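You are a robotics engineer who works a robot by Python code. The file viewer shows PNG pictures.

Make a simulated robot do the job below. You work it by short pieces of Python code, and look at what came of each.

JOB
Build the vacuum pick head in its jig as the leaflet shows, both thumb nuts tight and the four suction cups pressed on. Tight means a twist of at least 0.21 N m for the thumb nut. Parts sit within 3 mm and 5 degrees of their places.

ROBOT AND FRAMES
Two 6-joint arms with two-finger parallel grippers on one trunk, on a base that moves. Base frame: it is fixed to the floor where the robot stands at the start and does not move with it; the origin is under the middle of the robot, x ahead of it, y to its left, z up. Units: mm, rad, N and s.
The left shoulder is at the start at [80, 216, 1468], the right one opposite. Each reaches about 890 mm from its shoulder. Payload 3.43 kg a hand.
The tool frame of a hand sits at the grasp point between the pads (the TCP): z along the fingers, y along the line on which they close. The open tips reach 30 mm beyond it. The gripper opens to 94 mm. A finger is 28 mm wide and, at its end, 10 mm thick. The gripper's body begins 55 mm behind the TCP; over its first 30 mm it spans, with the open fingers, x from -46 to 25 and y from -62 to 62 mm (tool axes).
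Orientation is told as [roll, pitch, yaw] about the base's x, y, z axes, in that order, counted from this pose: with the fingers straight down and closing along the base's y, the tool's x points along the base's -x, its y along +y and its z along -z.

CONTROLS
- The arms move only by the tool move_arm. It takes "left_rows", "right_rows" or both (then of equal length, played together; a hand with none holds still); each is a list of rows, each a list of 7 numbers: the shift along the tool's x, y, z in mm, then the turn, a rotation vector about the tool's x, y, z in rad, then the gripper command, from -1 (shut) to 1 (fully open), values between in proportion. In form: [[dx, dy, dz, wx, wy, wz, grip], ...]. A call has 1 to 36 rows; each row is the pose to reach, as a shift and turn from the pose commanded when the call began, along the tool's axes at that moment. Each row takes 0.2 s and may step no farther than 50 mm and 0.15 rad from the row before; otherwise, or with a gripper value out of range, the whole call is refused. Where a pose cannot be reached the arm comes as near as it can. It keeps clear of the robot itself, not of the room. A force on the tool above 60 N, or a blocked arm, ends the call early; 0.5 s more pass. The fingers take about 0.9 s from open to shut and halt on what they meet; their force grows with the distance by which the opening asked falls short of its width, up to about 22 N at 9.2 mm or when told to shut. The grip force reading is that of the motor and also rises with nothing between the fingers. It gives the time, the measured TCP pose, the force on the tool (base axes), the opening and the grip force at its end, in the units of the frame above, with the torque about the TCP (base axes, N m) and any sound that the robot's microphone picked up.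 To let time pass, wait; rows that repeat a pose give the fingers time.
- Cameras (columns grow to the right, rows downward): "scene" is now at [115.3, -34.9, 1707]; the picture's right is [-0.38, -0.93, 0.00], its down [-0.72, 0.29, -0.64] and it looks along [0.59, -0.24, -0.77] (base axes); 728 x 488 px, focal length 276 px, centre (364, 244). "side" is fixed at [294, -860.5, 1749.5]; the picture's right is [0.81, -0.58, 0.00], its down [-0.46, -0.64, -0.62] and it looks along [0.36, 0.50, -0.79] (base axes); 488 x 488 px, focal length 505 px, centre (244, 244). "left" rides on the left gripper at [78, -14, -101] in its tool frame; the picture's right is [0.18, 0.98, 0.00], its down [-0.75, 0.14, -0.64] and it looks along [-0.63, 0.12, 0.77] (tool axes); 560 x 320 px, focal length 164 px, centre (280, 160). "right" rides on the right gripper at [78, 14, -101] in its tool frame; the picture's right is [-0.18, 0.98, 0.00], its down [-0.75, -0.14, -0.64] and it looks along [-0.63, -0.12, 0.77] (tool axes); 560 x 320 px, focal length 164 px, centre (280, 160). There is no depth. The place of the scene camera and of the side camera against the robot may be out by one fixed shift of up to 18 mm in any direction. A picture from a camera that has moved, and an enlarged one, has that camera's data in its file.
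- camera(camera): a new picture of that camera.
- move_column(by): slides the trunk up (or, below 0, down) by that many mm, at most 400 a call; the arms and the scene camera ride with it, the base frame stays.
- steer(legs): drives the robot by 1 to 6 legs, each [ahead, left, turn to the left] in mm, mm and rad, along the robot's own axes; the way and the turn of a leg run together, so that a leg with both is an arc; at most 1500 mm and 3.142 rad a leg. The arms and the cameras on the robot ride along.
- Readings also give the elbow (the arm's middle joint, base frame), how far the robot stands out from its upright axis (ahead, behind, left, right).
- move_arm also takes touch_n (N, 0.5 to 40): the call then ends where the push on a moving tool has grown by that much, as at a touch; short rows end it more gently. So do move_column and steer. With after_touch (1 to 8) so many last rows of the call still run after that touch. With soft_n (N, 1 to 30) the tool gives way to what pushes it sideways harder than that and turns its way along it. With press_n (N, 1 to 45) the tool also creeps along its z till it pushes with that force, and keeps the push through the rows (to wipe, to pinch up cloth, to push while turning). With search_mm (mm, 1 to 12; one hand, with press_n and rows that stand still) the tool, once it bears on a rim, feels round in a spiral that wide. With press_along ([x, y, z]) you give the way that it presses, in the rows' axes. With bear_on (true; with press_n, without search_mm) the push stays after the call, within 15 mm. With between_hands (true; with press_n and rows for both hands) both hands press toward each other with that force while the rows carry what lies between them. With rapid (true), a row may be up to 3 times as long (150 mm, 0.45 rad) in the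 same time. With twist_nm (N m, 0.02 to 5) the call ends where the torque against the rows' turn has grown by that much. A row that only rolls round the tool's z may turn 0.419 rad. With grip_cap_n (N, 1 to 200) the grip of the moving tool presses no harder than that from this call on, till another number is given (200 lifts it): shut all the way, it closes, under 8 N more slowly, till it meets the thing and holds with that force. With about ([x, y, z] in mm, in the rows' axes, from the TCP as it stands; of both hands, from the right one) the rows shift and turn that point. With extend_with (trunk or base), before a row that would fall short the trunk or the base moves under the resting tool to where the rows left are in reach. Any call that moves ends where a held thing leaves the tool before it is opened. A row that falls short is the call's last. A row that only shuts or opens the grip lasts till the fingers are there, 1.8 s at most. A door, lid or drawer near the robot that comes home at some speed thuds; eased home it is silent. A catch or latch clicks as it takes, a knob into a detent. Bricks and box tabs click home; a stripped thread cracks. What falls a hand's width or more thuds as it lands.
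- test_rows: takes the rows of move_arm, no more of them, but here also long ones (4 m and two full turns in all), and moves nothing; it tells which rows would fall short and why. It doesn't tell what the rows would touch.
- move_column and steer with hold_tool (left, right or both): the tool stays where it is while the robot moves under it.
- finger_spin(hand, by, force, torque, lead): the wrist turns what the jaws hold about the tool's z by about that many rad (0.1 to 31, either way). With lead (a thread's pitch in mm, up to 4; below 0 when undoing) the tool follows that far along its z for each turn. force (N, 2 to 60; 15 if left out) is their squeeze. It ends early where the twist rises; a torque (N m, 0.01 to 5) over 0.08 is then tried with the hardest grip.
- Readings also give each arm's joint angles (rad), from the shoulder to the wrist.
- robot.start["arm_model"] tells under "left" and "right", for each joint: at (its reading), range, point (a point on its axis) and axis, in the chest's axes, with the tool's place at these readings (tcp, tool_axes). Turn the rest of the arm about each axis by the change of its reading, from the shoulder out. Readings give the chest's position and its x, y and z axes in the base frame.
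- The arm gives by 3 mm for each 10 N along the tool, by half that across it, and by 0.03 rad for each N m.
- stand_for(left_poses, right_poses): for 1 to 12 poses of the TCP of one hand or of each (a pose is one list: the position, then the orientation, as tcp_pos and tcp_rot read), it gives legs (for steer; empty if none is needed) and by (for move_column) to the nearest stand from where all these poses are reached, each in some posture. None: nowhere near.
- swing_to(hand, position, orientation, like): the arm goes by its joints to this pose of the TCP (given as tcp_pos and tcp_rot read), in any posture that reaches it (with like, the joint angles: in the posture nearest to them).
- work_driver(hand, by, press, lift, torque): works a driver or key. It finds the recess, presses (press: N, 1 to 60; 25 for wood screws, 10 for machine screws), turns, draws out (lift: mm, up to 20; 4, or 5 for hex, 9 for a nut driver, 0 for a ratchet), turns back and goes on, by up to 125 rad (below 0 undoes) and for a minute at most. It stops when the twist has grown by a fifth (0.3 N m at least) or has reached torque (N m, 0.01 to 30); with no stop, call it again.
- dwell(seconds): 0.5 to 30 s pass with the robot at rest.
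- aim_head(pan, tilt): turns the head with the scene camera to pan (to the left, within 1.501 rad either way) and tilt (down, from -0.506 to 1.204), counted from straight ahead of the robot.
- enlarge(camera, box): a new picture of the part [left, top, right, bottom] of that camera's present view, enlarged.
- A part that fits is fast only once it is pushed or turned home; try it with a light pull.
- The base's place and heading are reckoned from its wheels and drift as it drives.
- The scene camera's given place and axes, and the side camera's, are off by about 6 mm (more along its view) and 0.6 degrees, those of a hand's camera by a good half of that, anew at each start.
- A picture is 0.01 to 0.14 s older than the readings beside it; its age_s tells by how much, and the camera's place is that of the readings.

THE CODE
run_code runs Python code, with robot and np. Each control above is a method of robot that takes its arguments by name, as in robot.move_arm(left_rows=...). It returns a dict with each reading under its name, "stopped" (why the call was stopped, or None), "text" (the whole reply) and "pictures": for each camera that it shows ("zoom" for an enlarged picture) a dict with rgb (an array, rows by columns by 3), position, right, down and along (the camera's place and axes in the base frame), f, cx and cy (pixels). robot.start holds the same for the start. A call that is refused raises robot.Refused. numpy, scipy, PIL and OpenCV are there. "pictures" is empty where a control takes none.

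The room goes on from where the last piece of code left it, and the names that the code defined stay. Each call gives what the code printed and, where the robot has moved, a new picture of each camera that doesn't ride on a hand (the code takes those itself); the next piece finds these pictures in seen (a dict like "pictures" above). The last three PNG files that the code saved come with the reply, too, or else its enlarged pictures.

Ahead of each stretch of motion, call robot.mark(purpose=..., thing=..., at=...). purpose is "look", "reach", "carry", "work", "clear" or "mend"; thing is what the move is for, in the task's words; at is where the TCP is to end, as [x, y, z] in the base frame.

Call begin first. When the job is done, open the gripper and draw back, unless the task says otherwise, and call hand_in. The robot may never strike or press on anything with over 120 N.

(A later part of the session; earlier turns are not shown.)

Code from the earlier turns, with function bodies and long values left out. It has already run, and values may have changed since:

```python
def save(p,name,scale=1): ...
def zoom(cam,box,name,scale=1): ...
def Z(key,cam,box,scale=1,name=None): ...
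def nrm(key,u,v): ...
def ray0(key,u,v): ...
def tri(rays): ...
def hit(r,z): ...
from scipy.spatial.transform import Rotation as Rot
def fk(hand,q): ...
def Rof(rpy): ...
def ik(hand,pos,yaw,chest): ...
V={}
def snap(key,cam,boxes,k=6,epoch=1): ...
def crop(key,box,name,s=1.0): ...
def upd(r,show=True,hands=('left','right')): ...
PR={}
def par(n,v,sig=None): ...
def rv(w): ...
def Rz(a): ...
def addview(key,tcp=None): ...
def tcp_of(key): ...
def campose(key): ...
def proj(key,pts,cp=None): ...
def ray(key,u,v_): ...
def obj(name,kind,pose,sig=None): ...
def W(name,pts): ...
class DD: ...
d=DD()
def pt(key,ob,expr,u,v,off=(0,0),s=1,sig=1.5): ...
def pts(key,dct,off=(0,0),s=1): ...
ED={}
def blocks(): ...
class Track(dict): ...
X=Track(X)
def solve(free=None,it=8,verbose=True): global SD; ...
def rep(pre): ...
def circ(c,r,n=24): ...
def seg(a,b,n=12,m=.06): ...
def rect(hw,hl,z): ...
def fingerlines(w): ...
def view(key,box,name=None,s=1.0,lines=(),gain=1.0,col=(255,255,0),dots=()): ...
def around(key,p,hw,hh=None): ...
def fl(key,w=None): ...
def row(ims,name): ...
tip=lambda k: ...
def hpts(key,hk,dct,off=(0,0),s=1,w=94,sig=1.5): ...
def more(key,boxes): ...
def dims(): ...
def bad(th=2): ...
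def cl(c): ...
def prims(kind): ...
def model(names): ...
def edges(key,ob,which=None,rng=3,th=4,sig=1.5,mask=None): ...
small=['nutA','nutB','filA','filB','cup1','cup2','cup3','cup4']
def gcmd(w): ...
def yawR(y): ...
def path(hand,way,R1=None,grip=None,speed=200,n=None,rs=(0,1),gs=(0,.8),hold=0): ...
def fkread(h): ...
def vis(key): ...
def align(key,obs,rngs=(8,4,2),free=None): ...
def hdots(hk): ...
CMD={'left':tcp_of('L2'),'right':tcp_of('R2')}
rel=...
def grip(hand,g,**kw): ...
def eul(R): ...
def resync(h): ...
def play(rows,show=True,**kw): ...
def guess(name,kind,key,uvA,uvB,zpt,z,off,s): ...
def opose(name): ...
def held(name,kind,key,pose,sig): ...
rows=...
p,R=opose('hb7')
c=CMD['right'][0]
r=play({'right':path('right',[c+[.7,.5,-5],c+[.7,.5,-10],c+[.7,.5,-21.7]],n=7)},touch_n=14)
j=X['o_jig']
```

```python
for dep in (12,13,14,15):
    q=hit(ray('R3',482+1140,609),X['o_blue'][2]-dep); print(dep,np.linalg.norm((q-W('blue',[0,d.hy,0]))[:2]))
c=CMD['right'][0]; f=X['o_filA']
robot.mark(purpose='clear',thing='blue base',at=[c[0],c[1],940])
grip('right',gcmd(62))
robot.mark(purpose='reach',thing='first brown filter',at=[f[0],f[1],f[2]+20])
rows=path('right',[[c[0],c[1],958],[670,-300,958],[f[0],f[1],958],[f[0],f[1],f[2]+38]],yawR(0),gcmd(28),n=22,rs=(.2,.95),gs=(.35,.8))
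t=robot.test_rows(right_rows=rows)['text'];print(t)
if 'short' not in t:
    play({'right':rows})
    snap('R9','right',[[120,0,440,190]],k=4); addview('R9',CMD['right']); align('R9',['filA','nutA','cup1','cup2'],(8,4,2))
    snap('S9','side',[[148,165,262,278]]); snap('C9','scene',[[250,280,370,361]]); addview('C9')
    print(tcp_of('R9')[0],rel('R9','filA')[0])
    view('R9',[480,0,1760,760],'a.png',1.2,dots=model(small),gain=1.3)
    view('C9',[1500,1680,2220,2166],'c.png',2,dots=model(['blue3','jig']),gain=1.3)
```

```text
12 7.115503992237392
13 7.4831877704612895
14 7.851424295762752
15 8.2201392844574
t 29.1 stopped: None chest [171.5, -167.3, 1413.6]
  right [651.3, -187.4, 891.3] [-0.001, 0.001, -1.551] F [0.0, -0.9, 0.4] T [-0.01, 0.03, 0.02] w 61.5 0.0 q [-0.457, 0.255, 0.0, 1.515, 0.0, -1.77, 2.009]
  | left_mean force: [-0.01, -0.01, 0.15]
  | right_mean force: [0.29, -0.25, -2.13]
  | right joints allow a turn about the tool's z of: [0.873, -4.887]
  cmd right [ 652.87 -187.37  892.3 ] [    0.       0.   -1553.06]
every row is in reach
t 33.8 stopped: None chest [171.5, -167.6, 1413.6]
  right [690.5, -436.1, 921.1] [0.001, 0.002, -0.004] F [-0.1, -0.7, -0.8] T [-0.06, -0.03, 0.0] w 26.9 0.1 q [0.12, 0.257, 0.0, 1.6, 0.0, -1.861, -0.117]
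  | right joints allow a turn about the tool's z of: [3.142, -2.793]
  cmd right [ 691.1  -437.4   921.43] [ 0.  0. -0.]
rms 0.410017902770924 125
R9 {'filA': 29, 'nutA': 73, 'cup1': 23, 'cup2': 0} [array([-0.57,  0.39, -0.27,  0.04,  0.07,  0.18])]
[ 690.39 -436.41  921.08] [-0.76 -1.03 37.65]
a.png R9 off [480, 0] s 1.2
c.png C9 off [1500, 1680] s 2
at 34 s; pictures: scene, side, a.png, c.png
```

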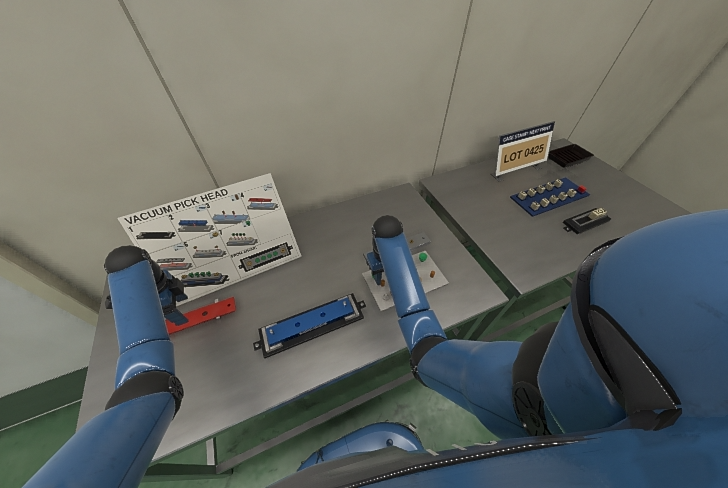

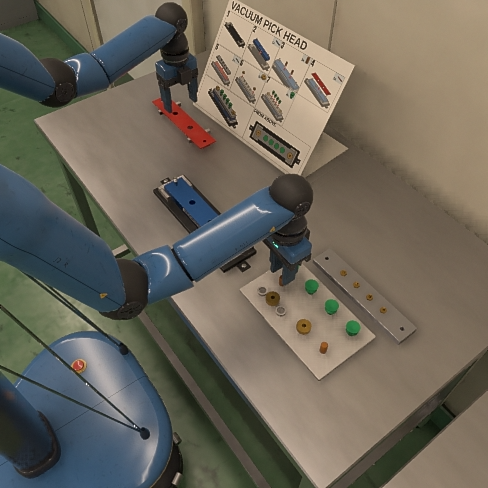

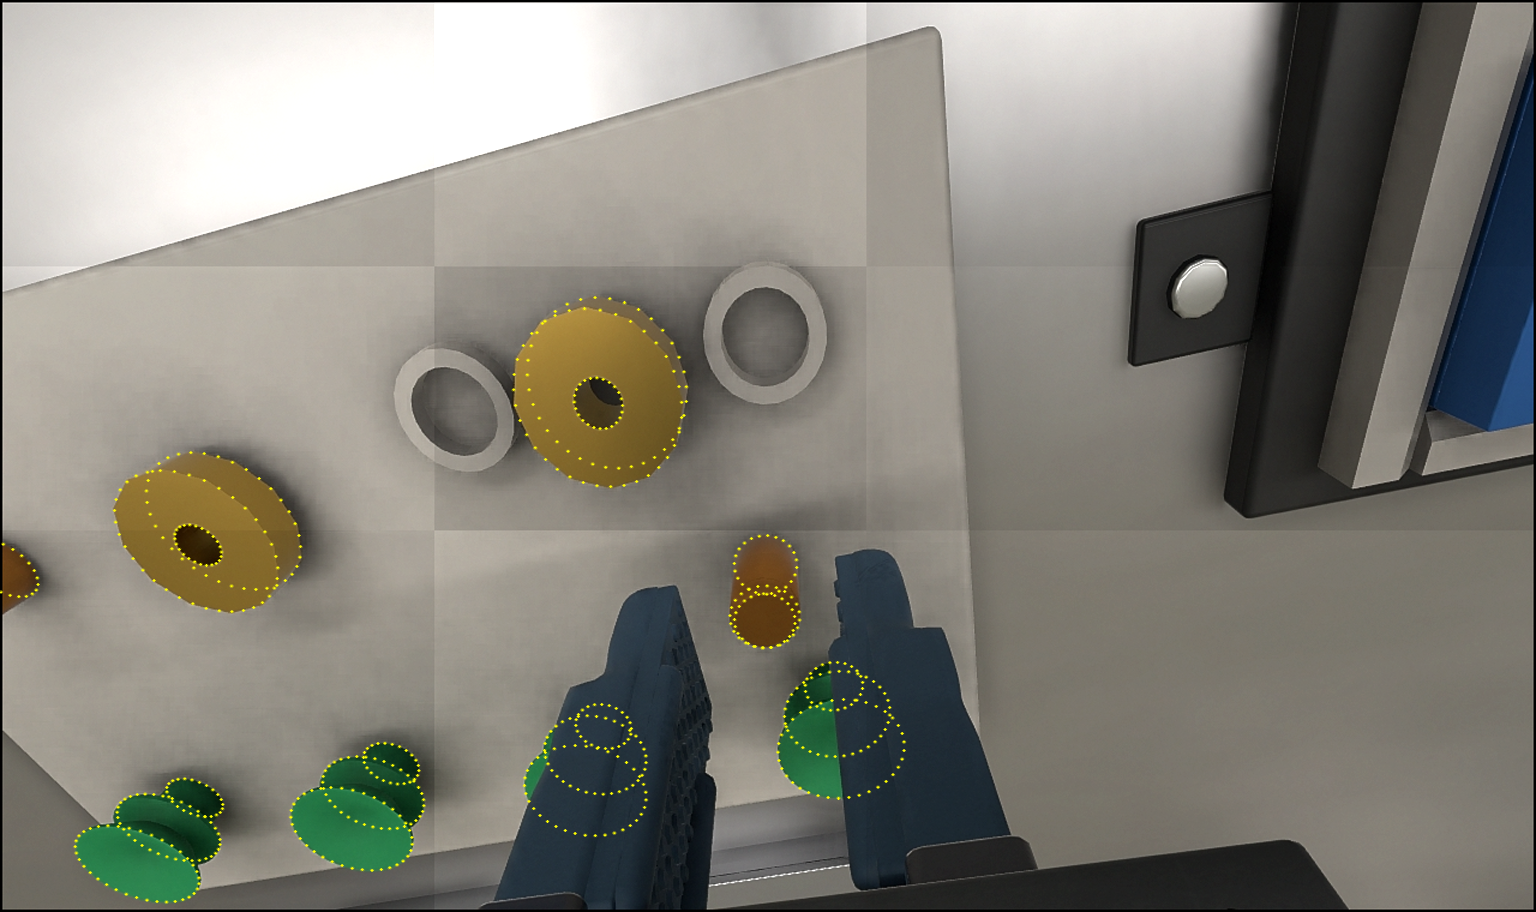

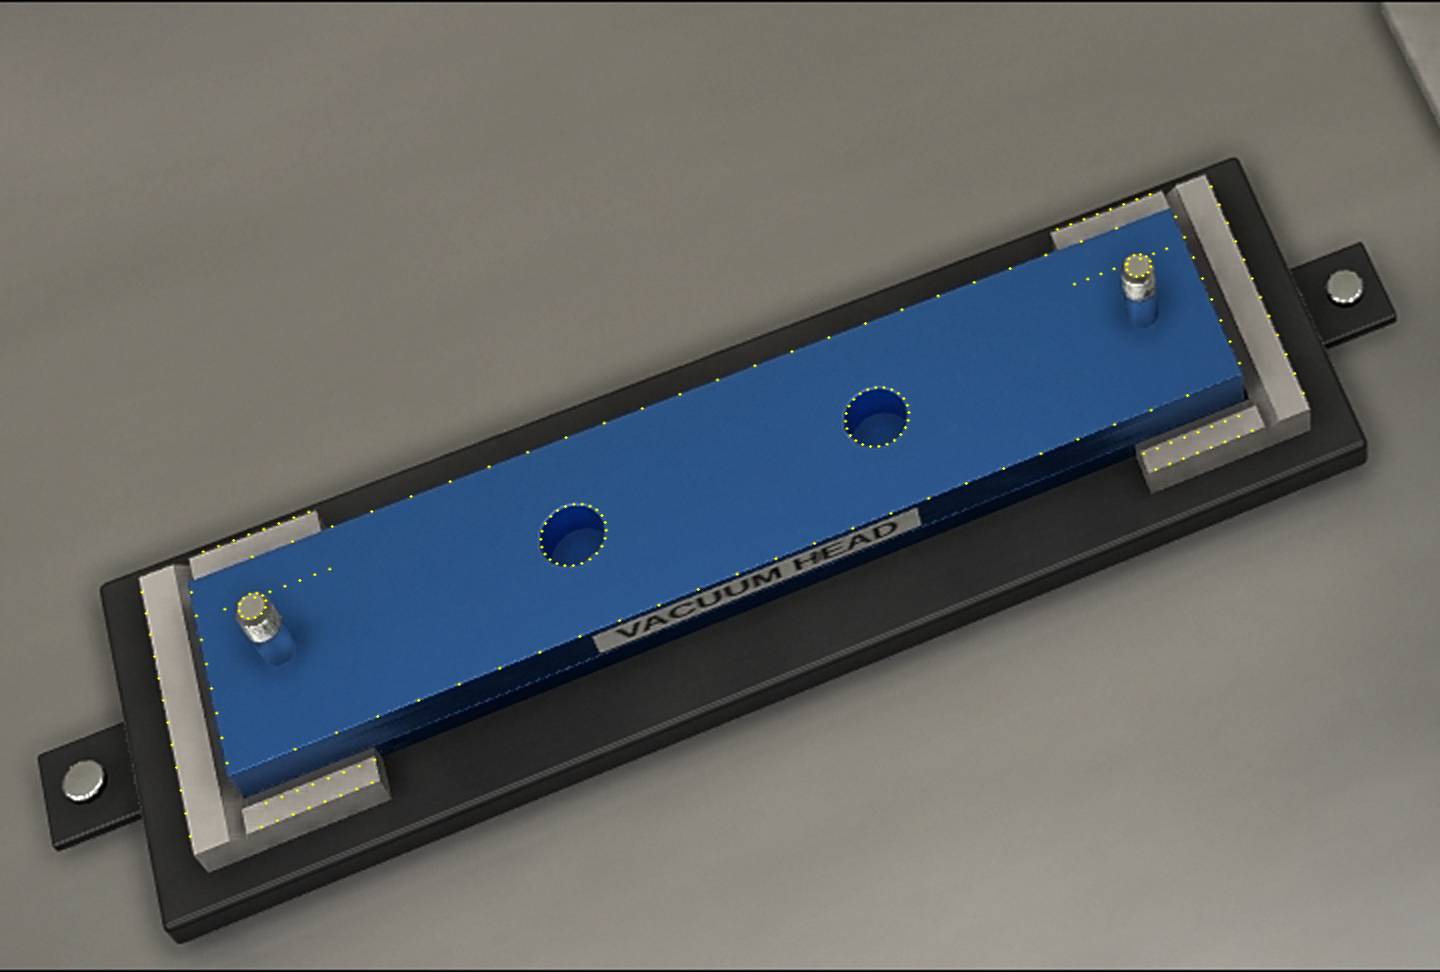

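```python
PR['o_blue3']=(X['o_blue3'].copy(),np.array([3,3,3,10.]))
align('C9',['blue3','jig'],(4,2)); edges('S9','blue3',rng=2,mask=lambda P3,uv:P3[1]>-200); del ED[('S8','blue3')]
align('R9',['filA','nutA','nutB','cup1','cup3','cup4','jig'],(3,2))
solve(it=6); rep(('m_r','o_blue3','o_jig','o_fil','v_R'))
def sync(key): 
    h=V[key]['cam']; p,R=tcp_of(key); print('sync',p-CMD[h][0],eul(R)-eul(CMD[h][1])); CMD[h]=(p,R)
sync('R9'); f=X['o_filA']
robot.mark(purpose='reach',thing='first brown filter',at=[f[0],f[1],f[2]+20])
play({'right':path('right',[[f[0],f[1],f[2]+30],[f[0],f[1],f[2]+20]],yawR(0),n=4)})
r=grip('right',-1)
h=W('blue3',[0,d.hy,0])
if 10<r['right_grip_width']<16:
    robot.mark(purpose='carry',thing='first brown filter into the left hole of the base',at=[h[0],h[1],h[2]+32])
    r=play({'right':path('right',[[f[0],f[1],960],[688,-290,960],[h[0],h[1],955],[h[0],h[1],h[2]+51.5]],n=19)})
    snap('R10','right',[[130,20,440,190]],k=4); addview('R10',CMD['right'])
    held('hf10','fil','R10',[0,0,-20,0,0,0],[2,2,2,1,30,30])
    align('R10',['blue3'],(6,3,2)); align('R10',['hf10'],(6,3,2),free=['o_hf10'])
    snap('S10','side',[[160,160,241,241]]); snap('C10','scene',[[250,280,370,361]]); addview('C10')
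    view('R10',[520,80,1760,760],'a.png',1.3,dots=model(['blue3','hf10']),gain=1.3)
    row([view('S10',around('S10',h+[0,0,20],120),s=3,dots=model(['blue3','hf10']),gain=1.5),view('C10',around('C10',h+[0,0,20],120),s=3,dots=model(['blue3','hf10']),gain=1.5)],'b.png')
    print(W('hf10',[[0,0,0],[0,0,-d.fh]])-h)
```

```text
rms 0.2877738850874249 192
C9 {'blue3': 126, 'jig': 66} [array([-0.  , -0.19,  0.09,  0.34, -0.02, -1.02])]
rms 0.3574876495415788 325
R9 {'filA': 29, 'nutA': 73, 'nutB': 75, 'cup1': 23, 'cup3': 57, 'cup4': 52, 'jig': 16} [array([-0.55,  0.36, -0.2 ,  0.4 ,  0.71, -0.32])]
rms 0.26845249128947246 7963
m_right [-2.94  0.23  1.86  0.14 -7.72  1.18] [0.2  0.09 0.44 0.89 0.75 0.69]
v_R0 [-0.18  0.15  0.05 -0.07 -0.06 -0.07] [0.43 0.42 0.48 1.29 1.3  1.29]
v_R1 [-1.35 -0.15 -0.19 -0.27  0.76  0.59] [0.3  0.29 0.26 0.75 1.08 0.65]
o_jig [ 652.19 -188.54  861.93   18.23] [0.23 0.25 0.48 0.65]
o_filA [ 691.28 -437.38  883.57] [0.21 0.22 0.47]
o_filB [ 659.91 -603.59  883.45] [0.26 0.26 0.5 ]
v_R2 [ 0.58  0.19  0.52  0.1  -0.27  0.52] [0.29 0.28 0.26 0.75 0.96 0.67]
v_R3 [ 0.19 -0.09 -0.6   0.21  0.09 -0.92] [0.24 0.25 0.24 1.15 1.29 0.84]
v_R4 [-0.17 -0.11  0.71 -1.04 -0.38  0.37] [0.22 0.22 0.24 1.05 1.04 0.79]
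v_R5 [-0.81  0.31 -0.7   0.21  0.13 -0.1 ] [0.23 0.24 0.29 1.21 1.29 0.99]
v_R6 [ 0.  0.  0. -0.  0. -0.] [0.5 0.5 0.5 1.3 1.3 1.3]
v_R7 [ 0.66 -0.73 -0.24  0.22  0.12  0.31] [0.27 0.31 0.36 1.24 1.28 1.16]
o_blue3 [ 651.93 -188.05  883.4    18.76] [0.28 0.31 0.54 1.47]
v_R9 [-0.4   0.38 -0.03  0.21  0.32 -0.26] [0.23 0.21 0.21 0.84 1.11 0.71]
sync [-0.54  0.99 -0.11] [ 1.36  1.43 -4.21]
t 35.0 stopped: None chest [171.5, -167.6, 1413.6]
  right [691.0, -438.0, 903.2] [0.0, 0.002, 0.002] F [0.2, 0.1, 0.2] T [0.01, -0.01, -0.02] w 26.9 0.1 q [0.126, 0.25, 0.0, 1.555, 0.0, -1.806, -0.129]
  | right joints allow a turn about the tool's z of: [3.142, -2.793]
  cmd right [ 691.28 -437.38  903.57] [ 0.  0. -0.]
t 35.7 stopped: None chest [171.5, -167.6, 1413.5]
  right [691.3, -438.0, 902.8] [0.0, 0.002, 0.002] F [-0.1, -0.2, -1.2] T [0.02, 0.05, 0.01] w 13.0 21.8 q [0.126, 0.25, 0.0, 1.553, 0.0, -1.805, -0.129]
  | left_mean force: [0.1, 0.03, -0.02]
  | right_mean force: [-0.13, 0.22, -0.42]
  | right joints allow a turn about the tool's z of: [3.142, -2.793]
  cmd right [ 691.28 -437.38  903.57] [ 0.  0. -0.]
t 39.9 stopped: None chest [171.5, -167.5, 1413.6]
  right [651.3, -151.6, 933.5] [0.002, 0.002, 0.002] F [-0.4, -0.8, 0.5] T [-0.01, -0.01, 0.01] w 12.9 21.5 q [-0.525, 0.314, 0.0, 1.557, 0.002, -1.873, 0.524]
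  | right joints allow a turn about the tool's z of: [2.443, -3.491]
  cmd right [ 651.22 -150.05  934.9 ] [ 0.  0. -0.]
rms 0.2459951079374303 108
R10 {'blue3': 108} [array([-1.19, -0.34,  0.12, -0.5 ,  0.46,  0.95])]
rms 0.13512914264295403 12
R10 {'hf10': 12} [array([  0.05,  -0.63, -19.56,  -0.  ,  -0.19,   4.25])]
a.png R10 off [520, 80] s 1.3
[[-0.67 -1.06 31.37]
 [-0.71 -1.16  5.07]]
at 40 s; pictures: scene, side, a.png, b.png
```

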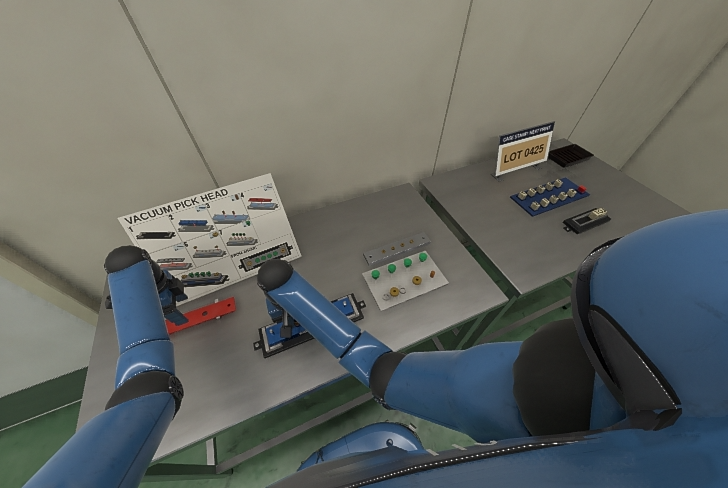

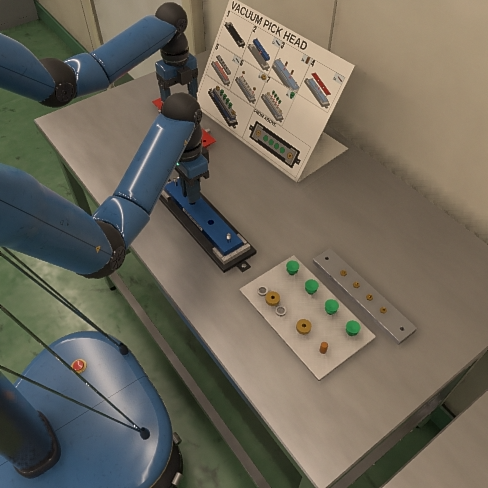

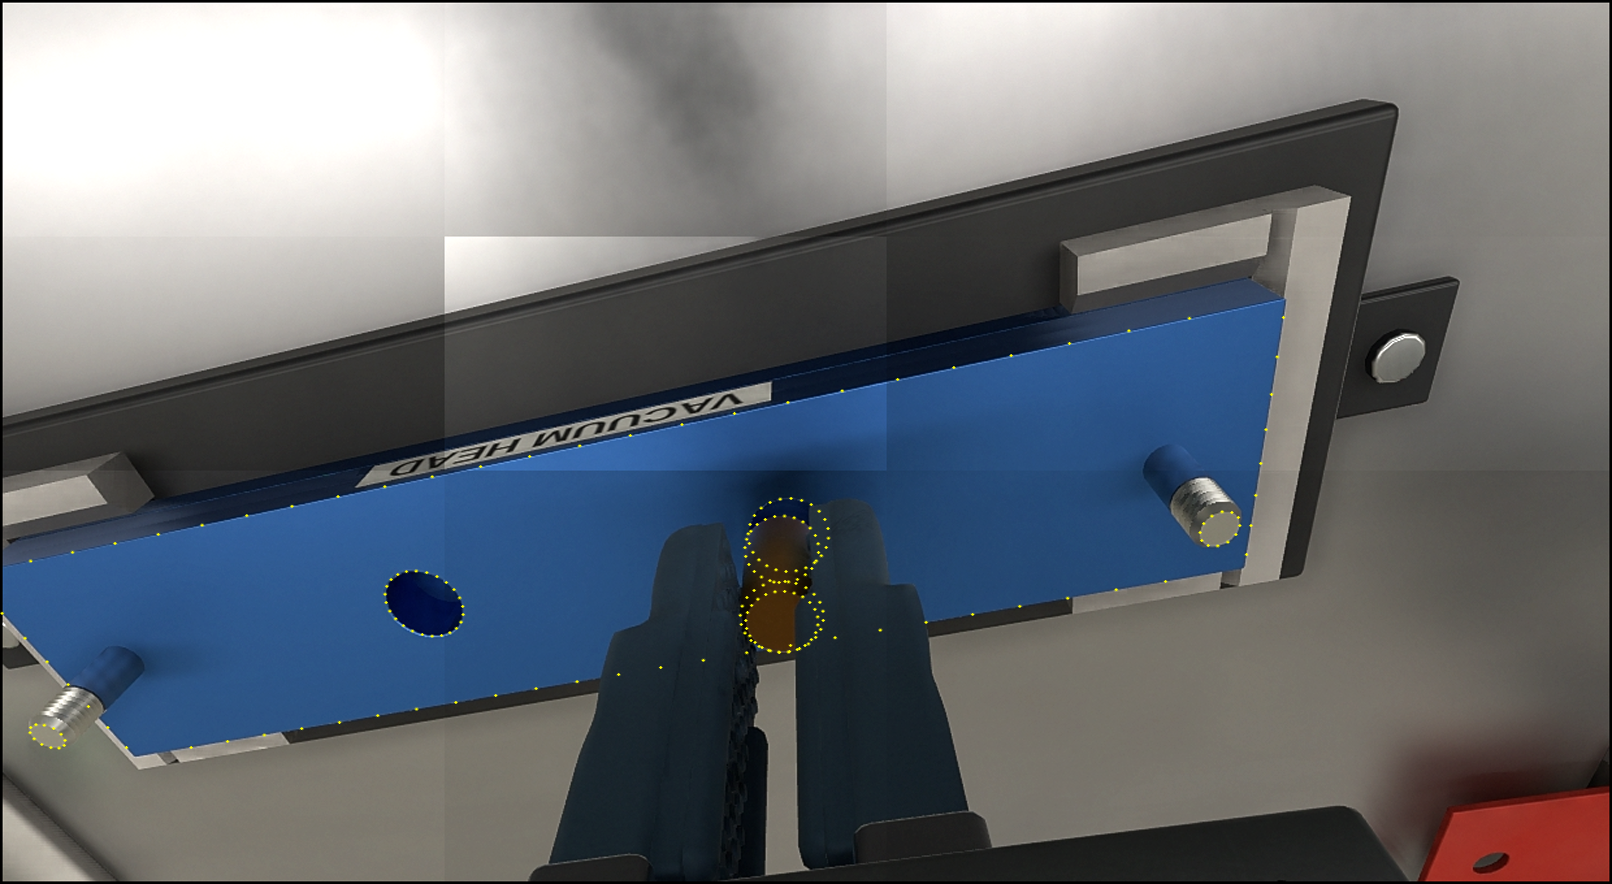

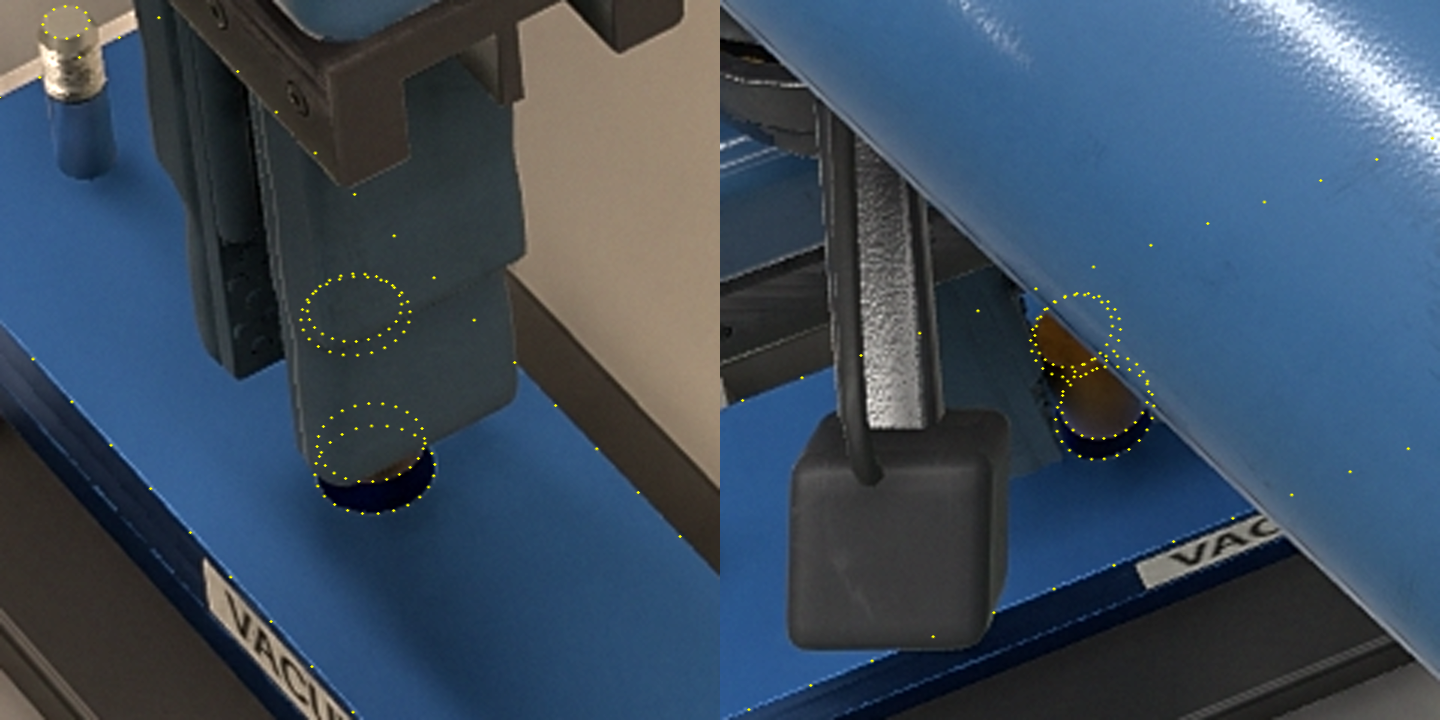

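```python
sync('R10'); c=CMD['right'][0]; e=h-W('hf10',[0,0,-d.fh])
robot.mark(purpose='carry',thing='first brown filter into the left hole of the base',at=list(c+e+[0,0,-14]))
r=play({'right':path('right',[c+[e[0],e[1],-1.5],c+[e[0],e[1],-5],c+e+[0,0,-14]],yawR(0),n=7)},touch_n=5)
print(CMD['right'][0][2]-h[2])
if not r['stopped'] or r['right_tcp_pos'][2]<h[2]+33.5:
    c=CMD['right'][0]; f=X['o_filB']
    robot.mark(purpose='clear',thing='first brown filter',at=[c[0],c[1],945])
    grip('right',gcmd(28))
    robot.mark(purpose='reach',thing='second brown filter',at=[f[0],f[1],f[2]+20])
    play({'right':path('right',[[c[0],c[1],956],[655,-380,956],[f[0],f[1],952],[f[0],f[1],925],[f[0],f[1],f[2]+20]],yawR(0),n=20)})
    snap('R11','right',[[200,20,480,190]],k=4); addview('R11',CMD['right']); align('R11',['filB','nutB','nutA'],(8,4,2))
    print(tcp_of('R11')[0],rel('R11','filB')[0])
    view('R11',[800,80,1920,760],'a.png',1.2,dots=model(small),gain=1.3)
    snap('C11','scene',[[250,280,370,361]]); addview('C11'); align('C11',['blue3','jig'],(4,2))
    obj('fil1','fil',h+[0,0,12.3],[2,2,2]); align('C11',['fil1'],(4,2),free=['o_fil1'])
    view('C11',[1500,1680,2220,2166],'c.png',2,dots=model(['fil1']),gain=1.3)
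```

```text
sync [-1.27 -1.12 -0.57] [0.33 1.71 2.17]
t 41.8 stopped: None chest [171.4, -167.5, 1413.5]
  right [650.4, -150.3, 914.2] [-0.004, -0.007, 0.004] F [0.4, -0.5, -0.5] T [0.0, 0.02, 0.01] w 12.9 22.6 q [-0.532, 0.307, 0.0, 1.511, -0.005, -1.815, 0.527]
  | right joints allow a turn about the tool's z of: [2.443, -3.491]
  cmd right [ 650.66 -150.01  915.26] [-0.  0. -0.]
31.862572154067948
t 42.5 stopped: None chest [171.5, -167.5, 1413.6]
  right [650.8, -150.2, 913.9] [-0.004, -0.007, 0.004] F [-0.1, -0.6, -0.1] T [0.0, -0.03, 0.02] w 27.8 0.0 q [-0.532, 0.307, 0.0, 1.508, -0.005, -1.813, 0.527]
  | left_mean force: [0.33, 0.03, -0.17]
  | right_mean force: [-0.1, -0.06, -0.05]
  | right joints allow a turn about the tool's z of: [2.443, -3.491]
  cmd right [ 650.66 -150.01  915.26] [-0.  0. -0.]
t 47.0 stopped: None chest [171.6, -167.7, 1413.6]
  right [661.3, -602.9, 903.1] [-0.004, -0.005, 0.004] F [0.7, 0.2, 0.7] T [-0.04, 0.0, -0.04] w 27.8 0.1 q [0.494, 0.305, 0.0, 1.473, 0.0, -1.773, -0.497]
  | right joints allow a turn about the tool's z of: [3.491, -2.443]
  cmd right [ 659.91 -603.59  903.45] [-0.  0. -0.]
rms 0.39687624794836174 170
R11 {'filB': 35, 'nutB': 75, 'nutA': 60} [array([-0.76,  0.56, -0.68, -0.37,  0.09,  1.23])]
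[ 659.78 -603.01  902.87] [-0.06 -0.52 19.43]
a.png R11 off [800, 80] s 1.2
rms 0.26993999762398635 187
C11 {'blue3': 119, 'jig': 68} [array([ 0.07, -0.02,  0.04,  0.24,  0.02, -0.67])]
rms 0.2861192395031705 28
C11 {'fil1': 28} [array([ 651.11, -149.42,  895.61])]
c.png C11 off [1500, 1680] s 2
at 47 s; pictures: scene, side, a.png, c.png
```

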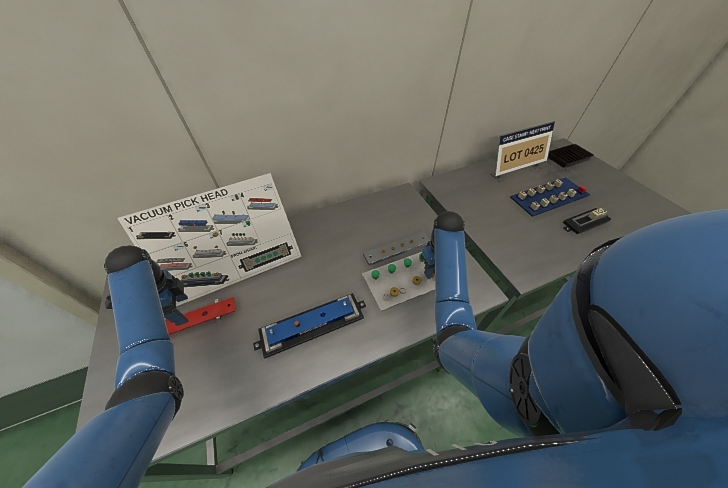

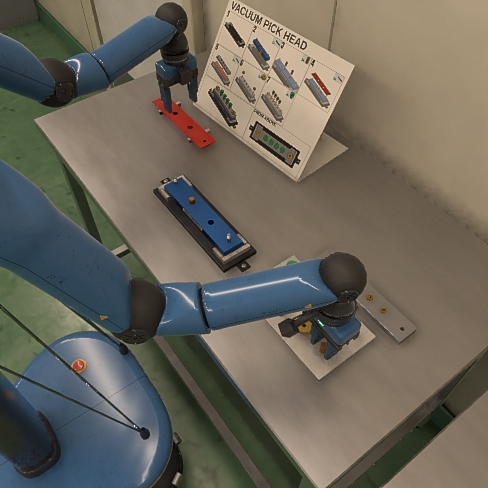

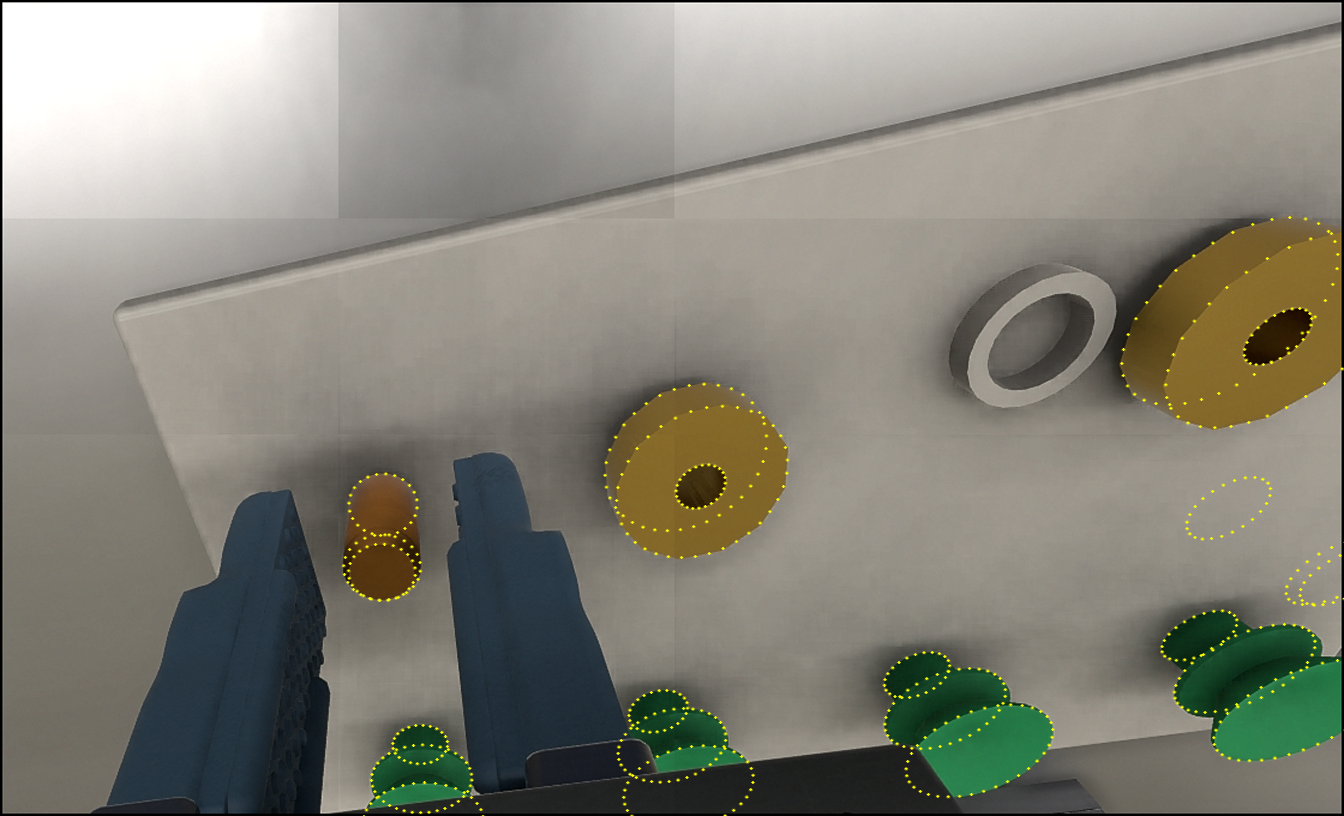

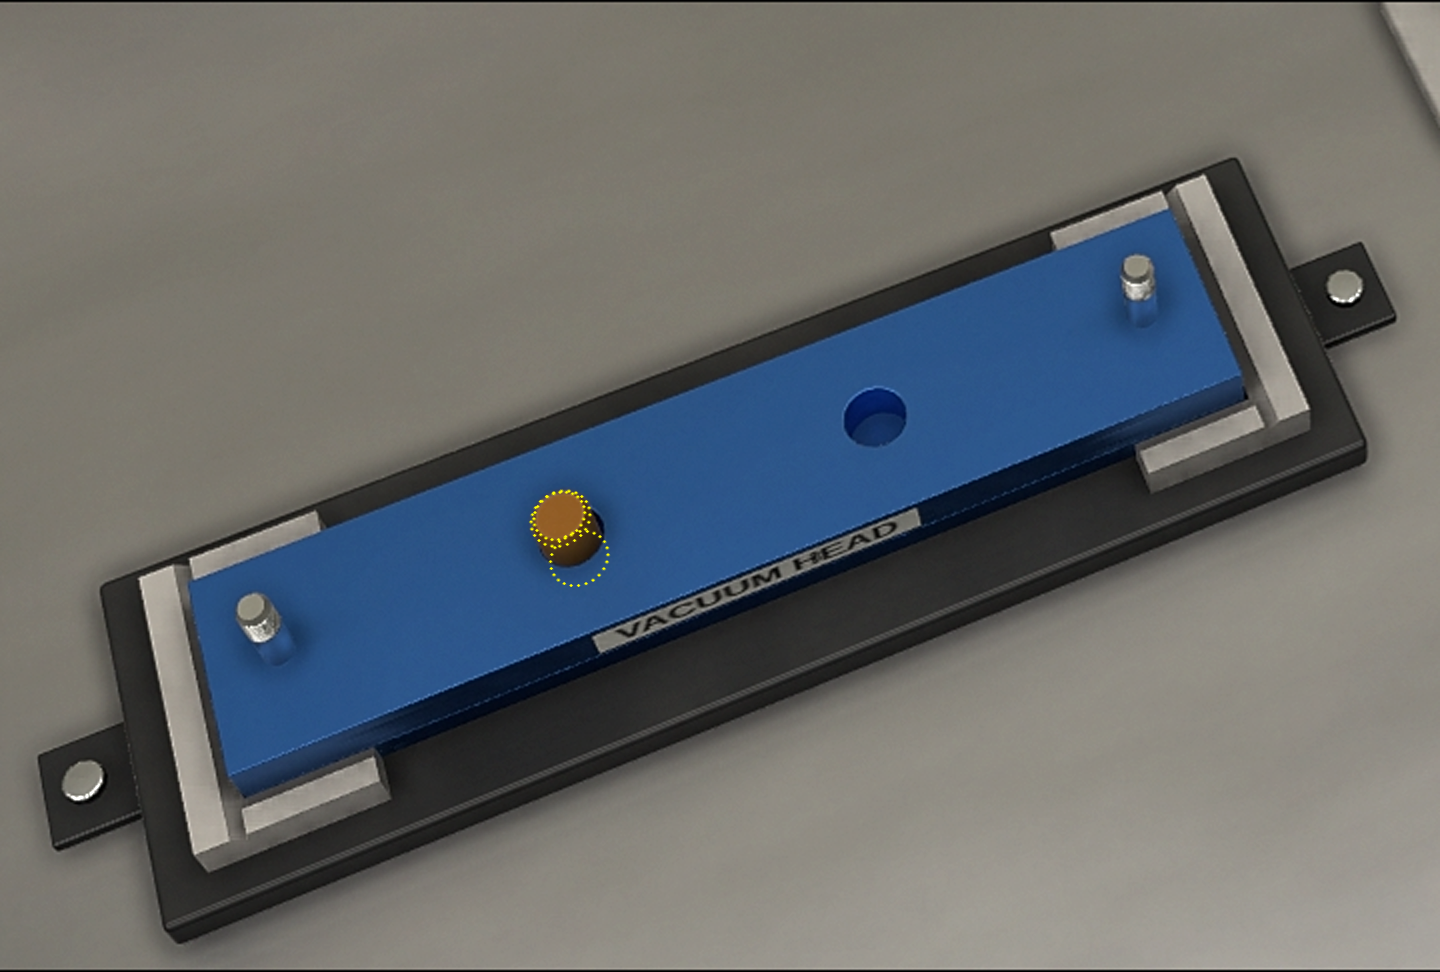

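```python
def sync(key,g=.5):
    h=V[key]['cam']; p,R=tcp_of(key); print('sync',p-CMD[h][0],eul(R)-eul(CMD[h][1])); CMD[h]=(p,Rot.from_matrix([CMD[h][1],R]).mean([1-g,g]).as_matrix())
sync('R11')
r=grip('right',-1)
h=W('blue3',[0,-d.hy,0]); c=CMD['right'][0]
if 10<r['right_grip_width']<16:
    robot.mark(purpose='carry',thing='second brown filter into the right hole of the base',at=[h[0],h[1],h[2]+32])
    r=play({'right':path('right',[[c[0],c[1],952],[690,-400,960],[682,-260,962],[h[0]+.8,h[1]+.5,955],[h[0]+.8,h[1]+.5,h[2]+51.5]],yawR(0),n=21)})
    snap('R12','right',[[130,20,440,190]],k=4); addview('R12',CMD['right'])
    held('hf12','fil','R12',[0,0,-19.4,0,0,0],[2,2,1,1,30,30])
    align('R12',['blue3'],(6,3,2)); align('R12',['hf12'],(6,3,2),free=['o_hf12'])
    view('R12',[520,80,1760,760],'a.png',1.3,dots=model(['blue3','hf12','fil1']),gain=1.3)
    print(W('hf12',[[0,0,0],[0,0,-d.fh]])-h)
```

```text
sync [-0.13  0.58 -0.57] [-3.13 -3.73  3.3 ]
t 47.7 stopped: None chest [171.5, -167.7, 1413.5]
  right [659.7, -602.9, 903.7] [-0.004, -0.005, 0.004] F [0.4, -0.6, 0.0] T [0.01, -0.01, -0.01] w 13.1 21.8 q [0.494, 0.307, 0.0, 1.473, 0.0, -1.775, -0.497]
  | left_mean force: [-0.09, 0.18, -0.01]
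  | right_mean force: [-0.03, -0.09, -0.05]
  | right joints allow a turn about the tool's z of: [3.491, -2.443]
  cmd right [ 659.78 -603.01  902.87] [-1.56 -1.87  1.65]
t 52.2 stopped: None chest [171.6, -167.6, 1413.6]
  right [655.1, -225.6, 936.8] [-0.004, -0.005, 0.004] F [0.1, -0.8, 0.0] T [0.02, 0.0, -0.03] w 13.0 21.9 q [-0.372, 0.236, 0.0, 1.679, -0.005, -1.913, 0.367]
  | right joints allow a turn about the tool's z of: [2.618, -3.316]
  cmd right [ 653.44 -225.54  934.9 ] [-0.  0. -0.]
rms 0.26472456758936214 81
R12 {'blue3': 81} [array([ 0.15, -0.72,  0.87, -0.5 ,  0.01,  0.18])]
rms 0.19278820767611002 12
R12 {'hf12': 12} [array([  0.19,   0.37, -19.63,   0.  ,   6.76,  18.02])]
a.png R12 off [520, 80] s 1.3
[[ 1.72 -0.46 33.82]
 [ 1.62 -1.02  7.53]]
at 52 s; pictures: scene, side, a.png
```

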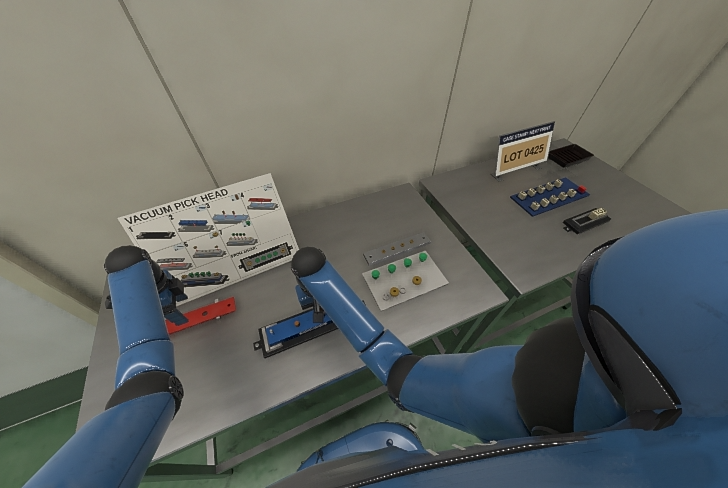

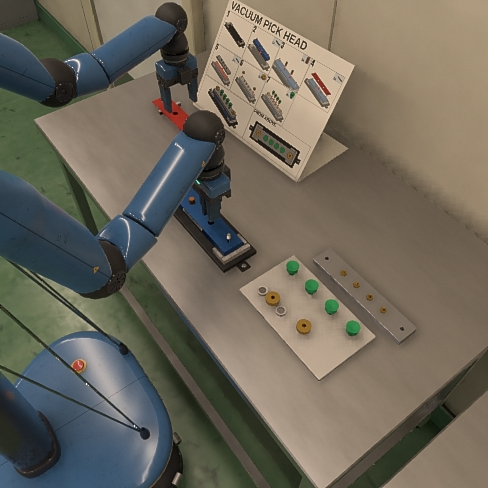

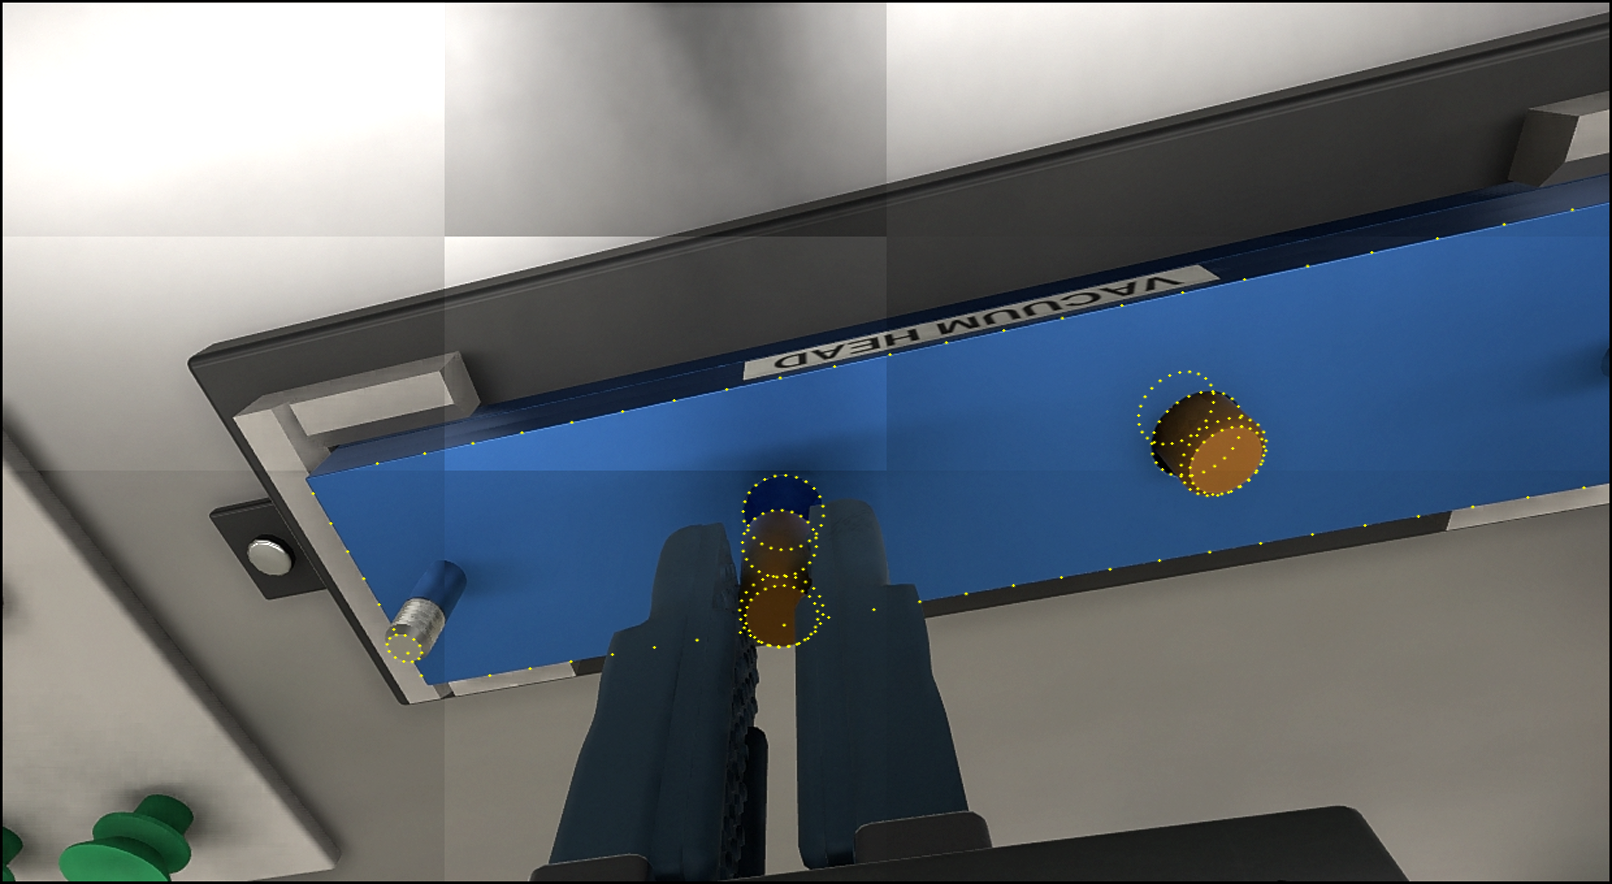

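```python
sync('R12'); c=CMD['right'][0]; e=np.array([-1.4,.7,-7.5])
robot.mark(purpose='carry',thing='second brown filter into the right hole of the base',at=list(c+e+[0,0,-13.5]))
r=play({'right':path('right',[c+[e[0],e[1],-3],c+[e[0],e[1],-7],c+e+[0,0,-13.3]],yawR(0),n=7)},touch_n=5)
if not r['stopped'] or r['right_tcp_pos'][2]<h[2]+33.5:
    c=CMD['right'][0]; pl=X['o_plate']; g=X['o_gask']; sync('L3')
    robot.mark(purpose='clear',thing='second brown filter',at=[c[0],c[1],945])
    grip('right',gcmd(28))
    rows={'right':path('right',[[c[0],c[1],958],[740,-330,958],[pl[0],pl[1],950],[pl[0],pl[1],pl[2]+42]],yawR(-np.pi/2+pl[3]/1000),gcmd(68),n=22,rs=(.2,.95),gs=(.3,.8)),
          'left':path('left',[[g[0],g[1],920],[g[0],g[1],g[2]+36]],yawR(-np.pi/2+g[3]/1000),gcmd(66),n=22)}
    t=robot.test_rows(left_rows=rows['left'],right_rows=rows['right'])['text'];print(t)
    if 'short' not in t:
        robot.mark(purpose='reach',thing='red gasket (left hand) and grey top plate (right hand)',at=[g[0],g[1],g[2]+36])
        play(rows)
        snap('L13','left',[[170,0,400,185]],k=6); addview('L13',CMD['left']); align('L13',['gask'],(12,6,3,2))
        snap('R13','right',[[130,0,400,190]],k=4); addview('R13',CMD['right']); align('R13',['plate','cup2','cup3','cup4'],(8,4,2))
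        snap('C13','scene',[[250,280,370,361],[160,285,240,340]]); addview('C13'); align('C13',['blue3','jig'],(4,2))
        obj('fil2','fil',h+[0,0,12.3],[2,2,2]); align('C13',['fil2'],(4,2),free=['o_fil2']); print(h)
        view('C13',[1500,1680,2220,2166],'c.png',2,dots=model(['fil1','fil2']),gain=1.3)
        view('L13',[1020,0,2400,1110],'a.png',1,dots=model(['gask']),gain=1.3)
        view('R13',[520,0,1600,760],'b.png',1.3,dots=model(['plate']),gain=1.3)
        print(rel('L13','gask'),rel('R13','plate'))
```

```text
sync [ 1.23 -1.09  1.95] [-3.3  -3.09  2.36]
t 53.9 stopped: None chest [171.6, -167.6, 1413.5]
  right [653.0, -225.5, 915.2] [0.0, 0.002, -0.006] F [-0.3, 0.4, -1.8] T [0.01, 0.0, -0.01] w 13.0 21.9 q [-0.374, 0.225, 0.0, 1.627, 0.002, -1.855, 0.38]
  | right joints allow a turn about the tool's z of: [2.618, -3.316]
  cmd right [ 653.27 -225.93  916.05] [-0.  0.  0.]
sync [ 0.44 -0.35  0.24] [-3.13  0.52  3.55]
t 54.7 stopped: None chest [171.5, -167.5, 1413.6]
  right [653.2, -225.5, 915.2] [0.001, 0.004, 0.003] F [0.4, 0.1, 0.1] T [0.01, 0.01, -0.02] w 28.0 0.0 q [-0.374, 0.225, 0.0, 1.627, 0.002, -1.855, 0.37]
  | left_mean force: [-0.05, 0.22, 0.08]
  | right_mean force: [0.13, -0.1, -0.28]
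  | right joints allow a turn about the tool's z of: [2.618, -3.316]
  cmd right [ 653.27 -225.93  916.05] [-0.  0.  0.]
every row is in reach
t 60.0 stopped: None chest [171.7, -167.7, 1413.5]
  right [811.0, -550.6, 903.7] [-0.002, 0.004, -1.541] F [0.7, 0.9, 0.3] T [0.0, -0.02, -0.02] w 68.7 0.0 q [0.293, 0.738, 0.0, 0.756, 0.003, -1.496, 1.25]
  left [800.4, 142.1, 898.9] [-0.005, 0.001, -1.548] F [0.8, -0.1, 0.0] T [0.0, 0.0, -0.02] w 68.1 0.0 q [0.169, 0.618, 0.0, 0.962, -0.002, -1.583, -1.717]
  | left joints allow a turn about the tool's z of: [1.222, -4.712]
  | right joints allow a turn about the tool's z of: [1.745, -4.189]
  cmd right [ 812.36 -552.39  905.24] [    0.      0.  -1545.8]
  cmd left [800.91 141.34 900.36] [    0.       0.   -1552.78]
rms 0.29249728319406976 81
L13 {'gask': 81} [array([ 0.17,  0.11,  0.08,  0.16, -0.02,  1.11])]
rms 0.38517872620949467 164
R13 {'plate': 70, 'cup2': 40, 'cup3': 54, 'cup4': 0} [array([-0.11,  0.59, -0.93,  0.82,  0.43,  1.53])]
rms 0.2644523644155783 180
C13 {'blue3': 114, 'jig': 66} [array([ 0.04, -0.01,  0.06,  0.33,  0.02, -0.9 ])]
rms 0.3115142298309597 27
C13 {'fil2': 27} [array([ 652.52, -225.59,  895.45])]
[ 652.64 -226.04  883.4 ]
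c.png C13 off [1500, 1680] s 2
a.png L13 off [1020, 0] s 1
b.png R13 off [520, 0] s 1.3
(array([-0.33,  0.5 , 35.47]), array([[-0.,  1.,  0.],
       [ 1.,  0., -0.],
       [-0.,  0., -1.]])) (array([-1.35,  0.59, 40.72]), array([[-0.,  1.,  0.],
       [ 1.,  0., -0.],
       [-0.,  0., -1.]]))
at 60 s; pictures: scene, side, c.png, a.png, b.png
```

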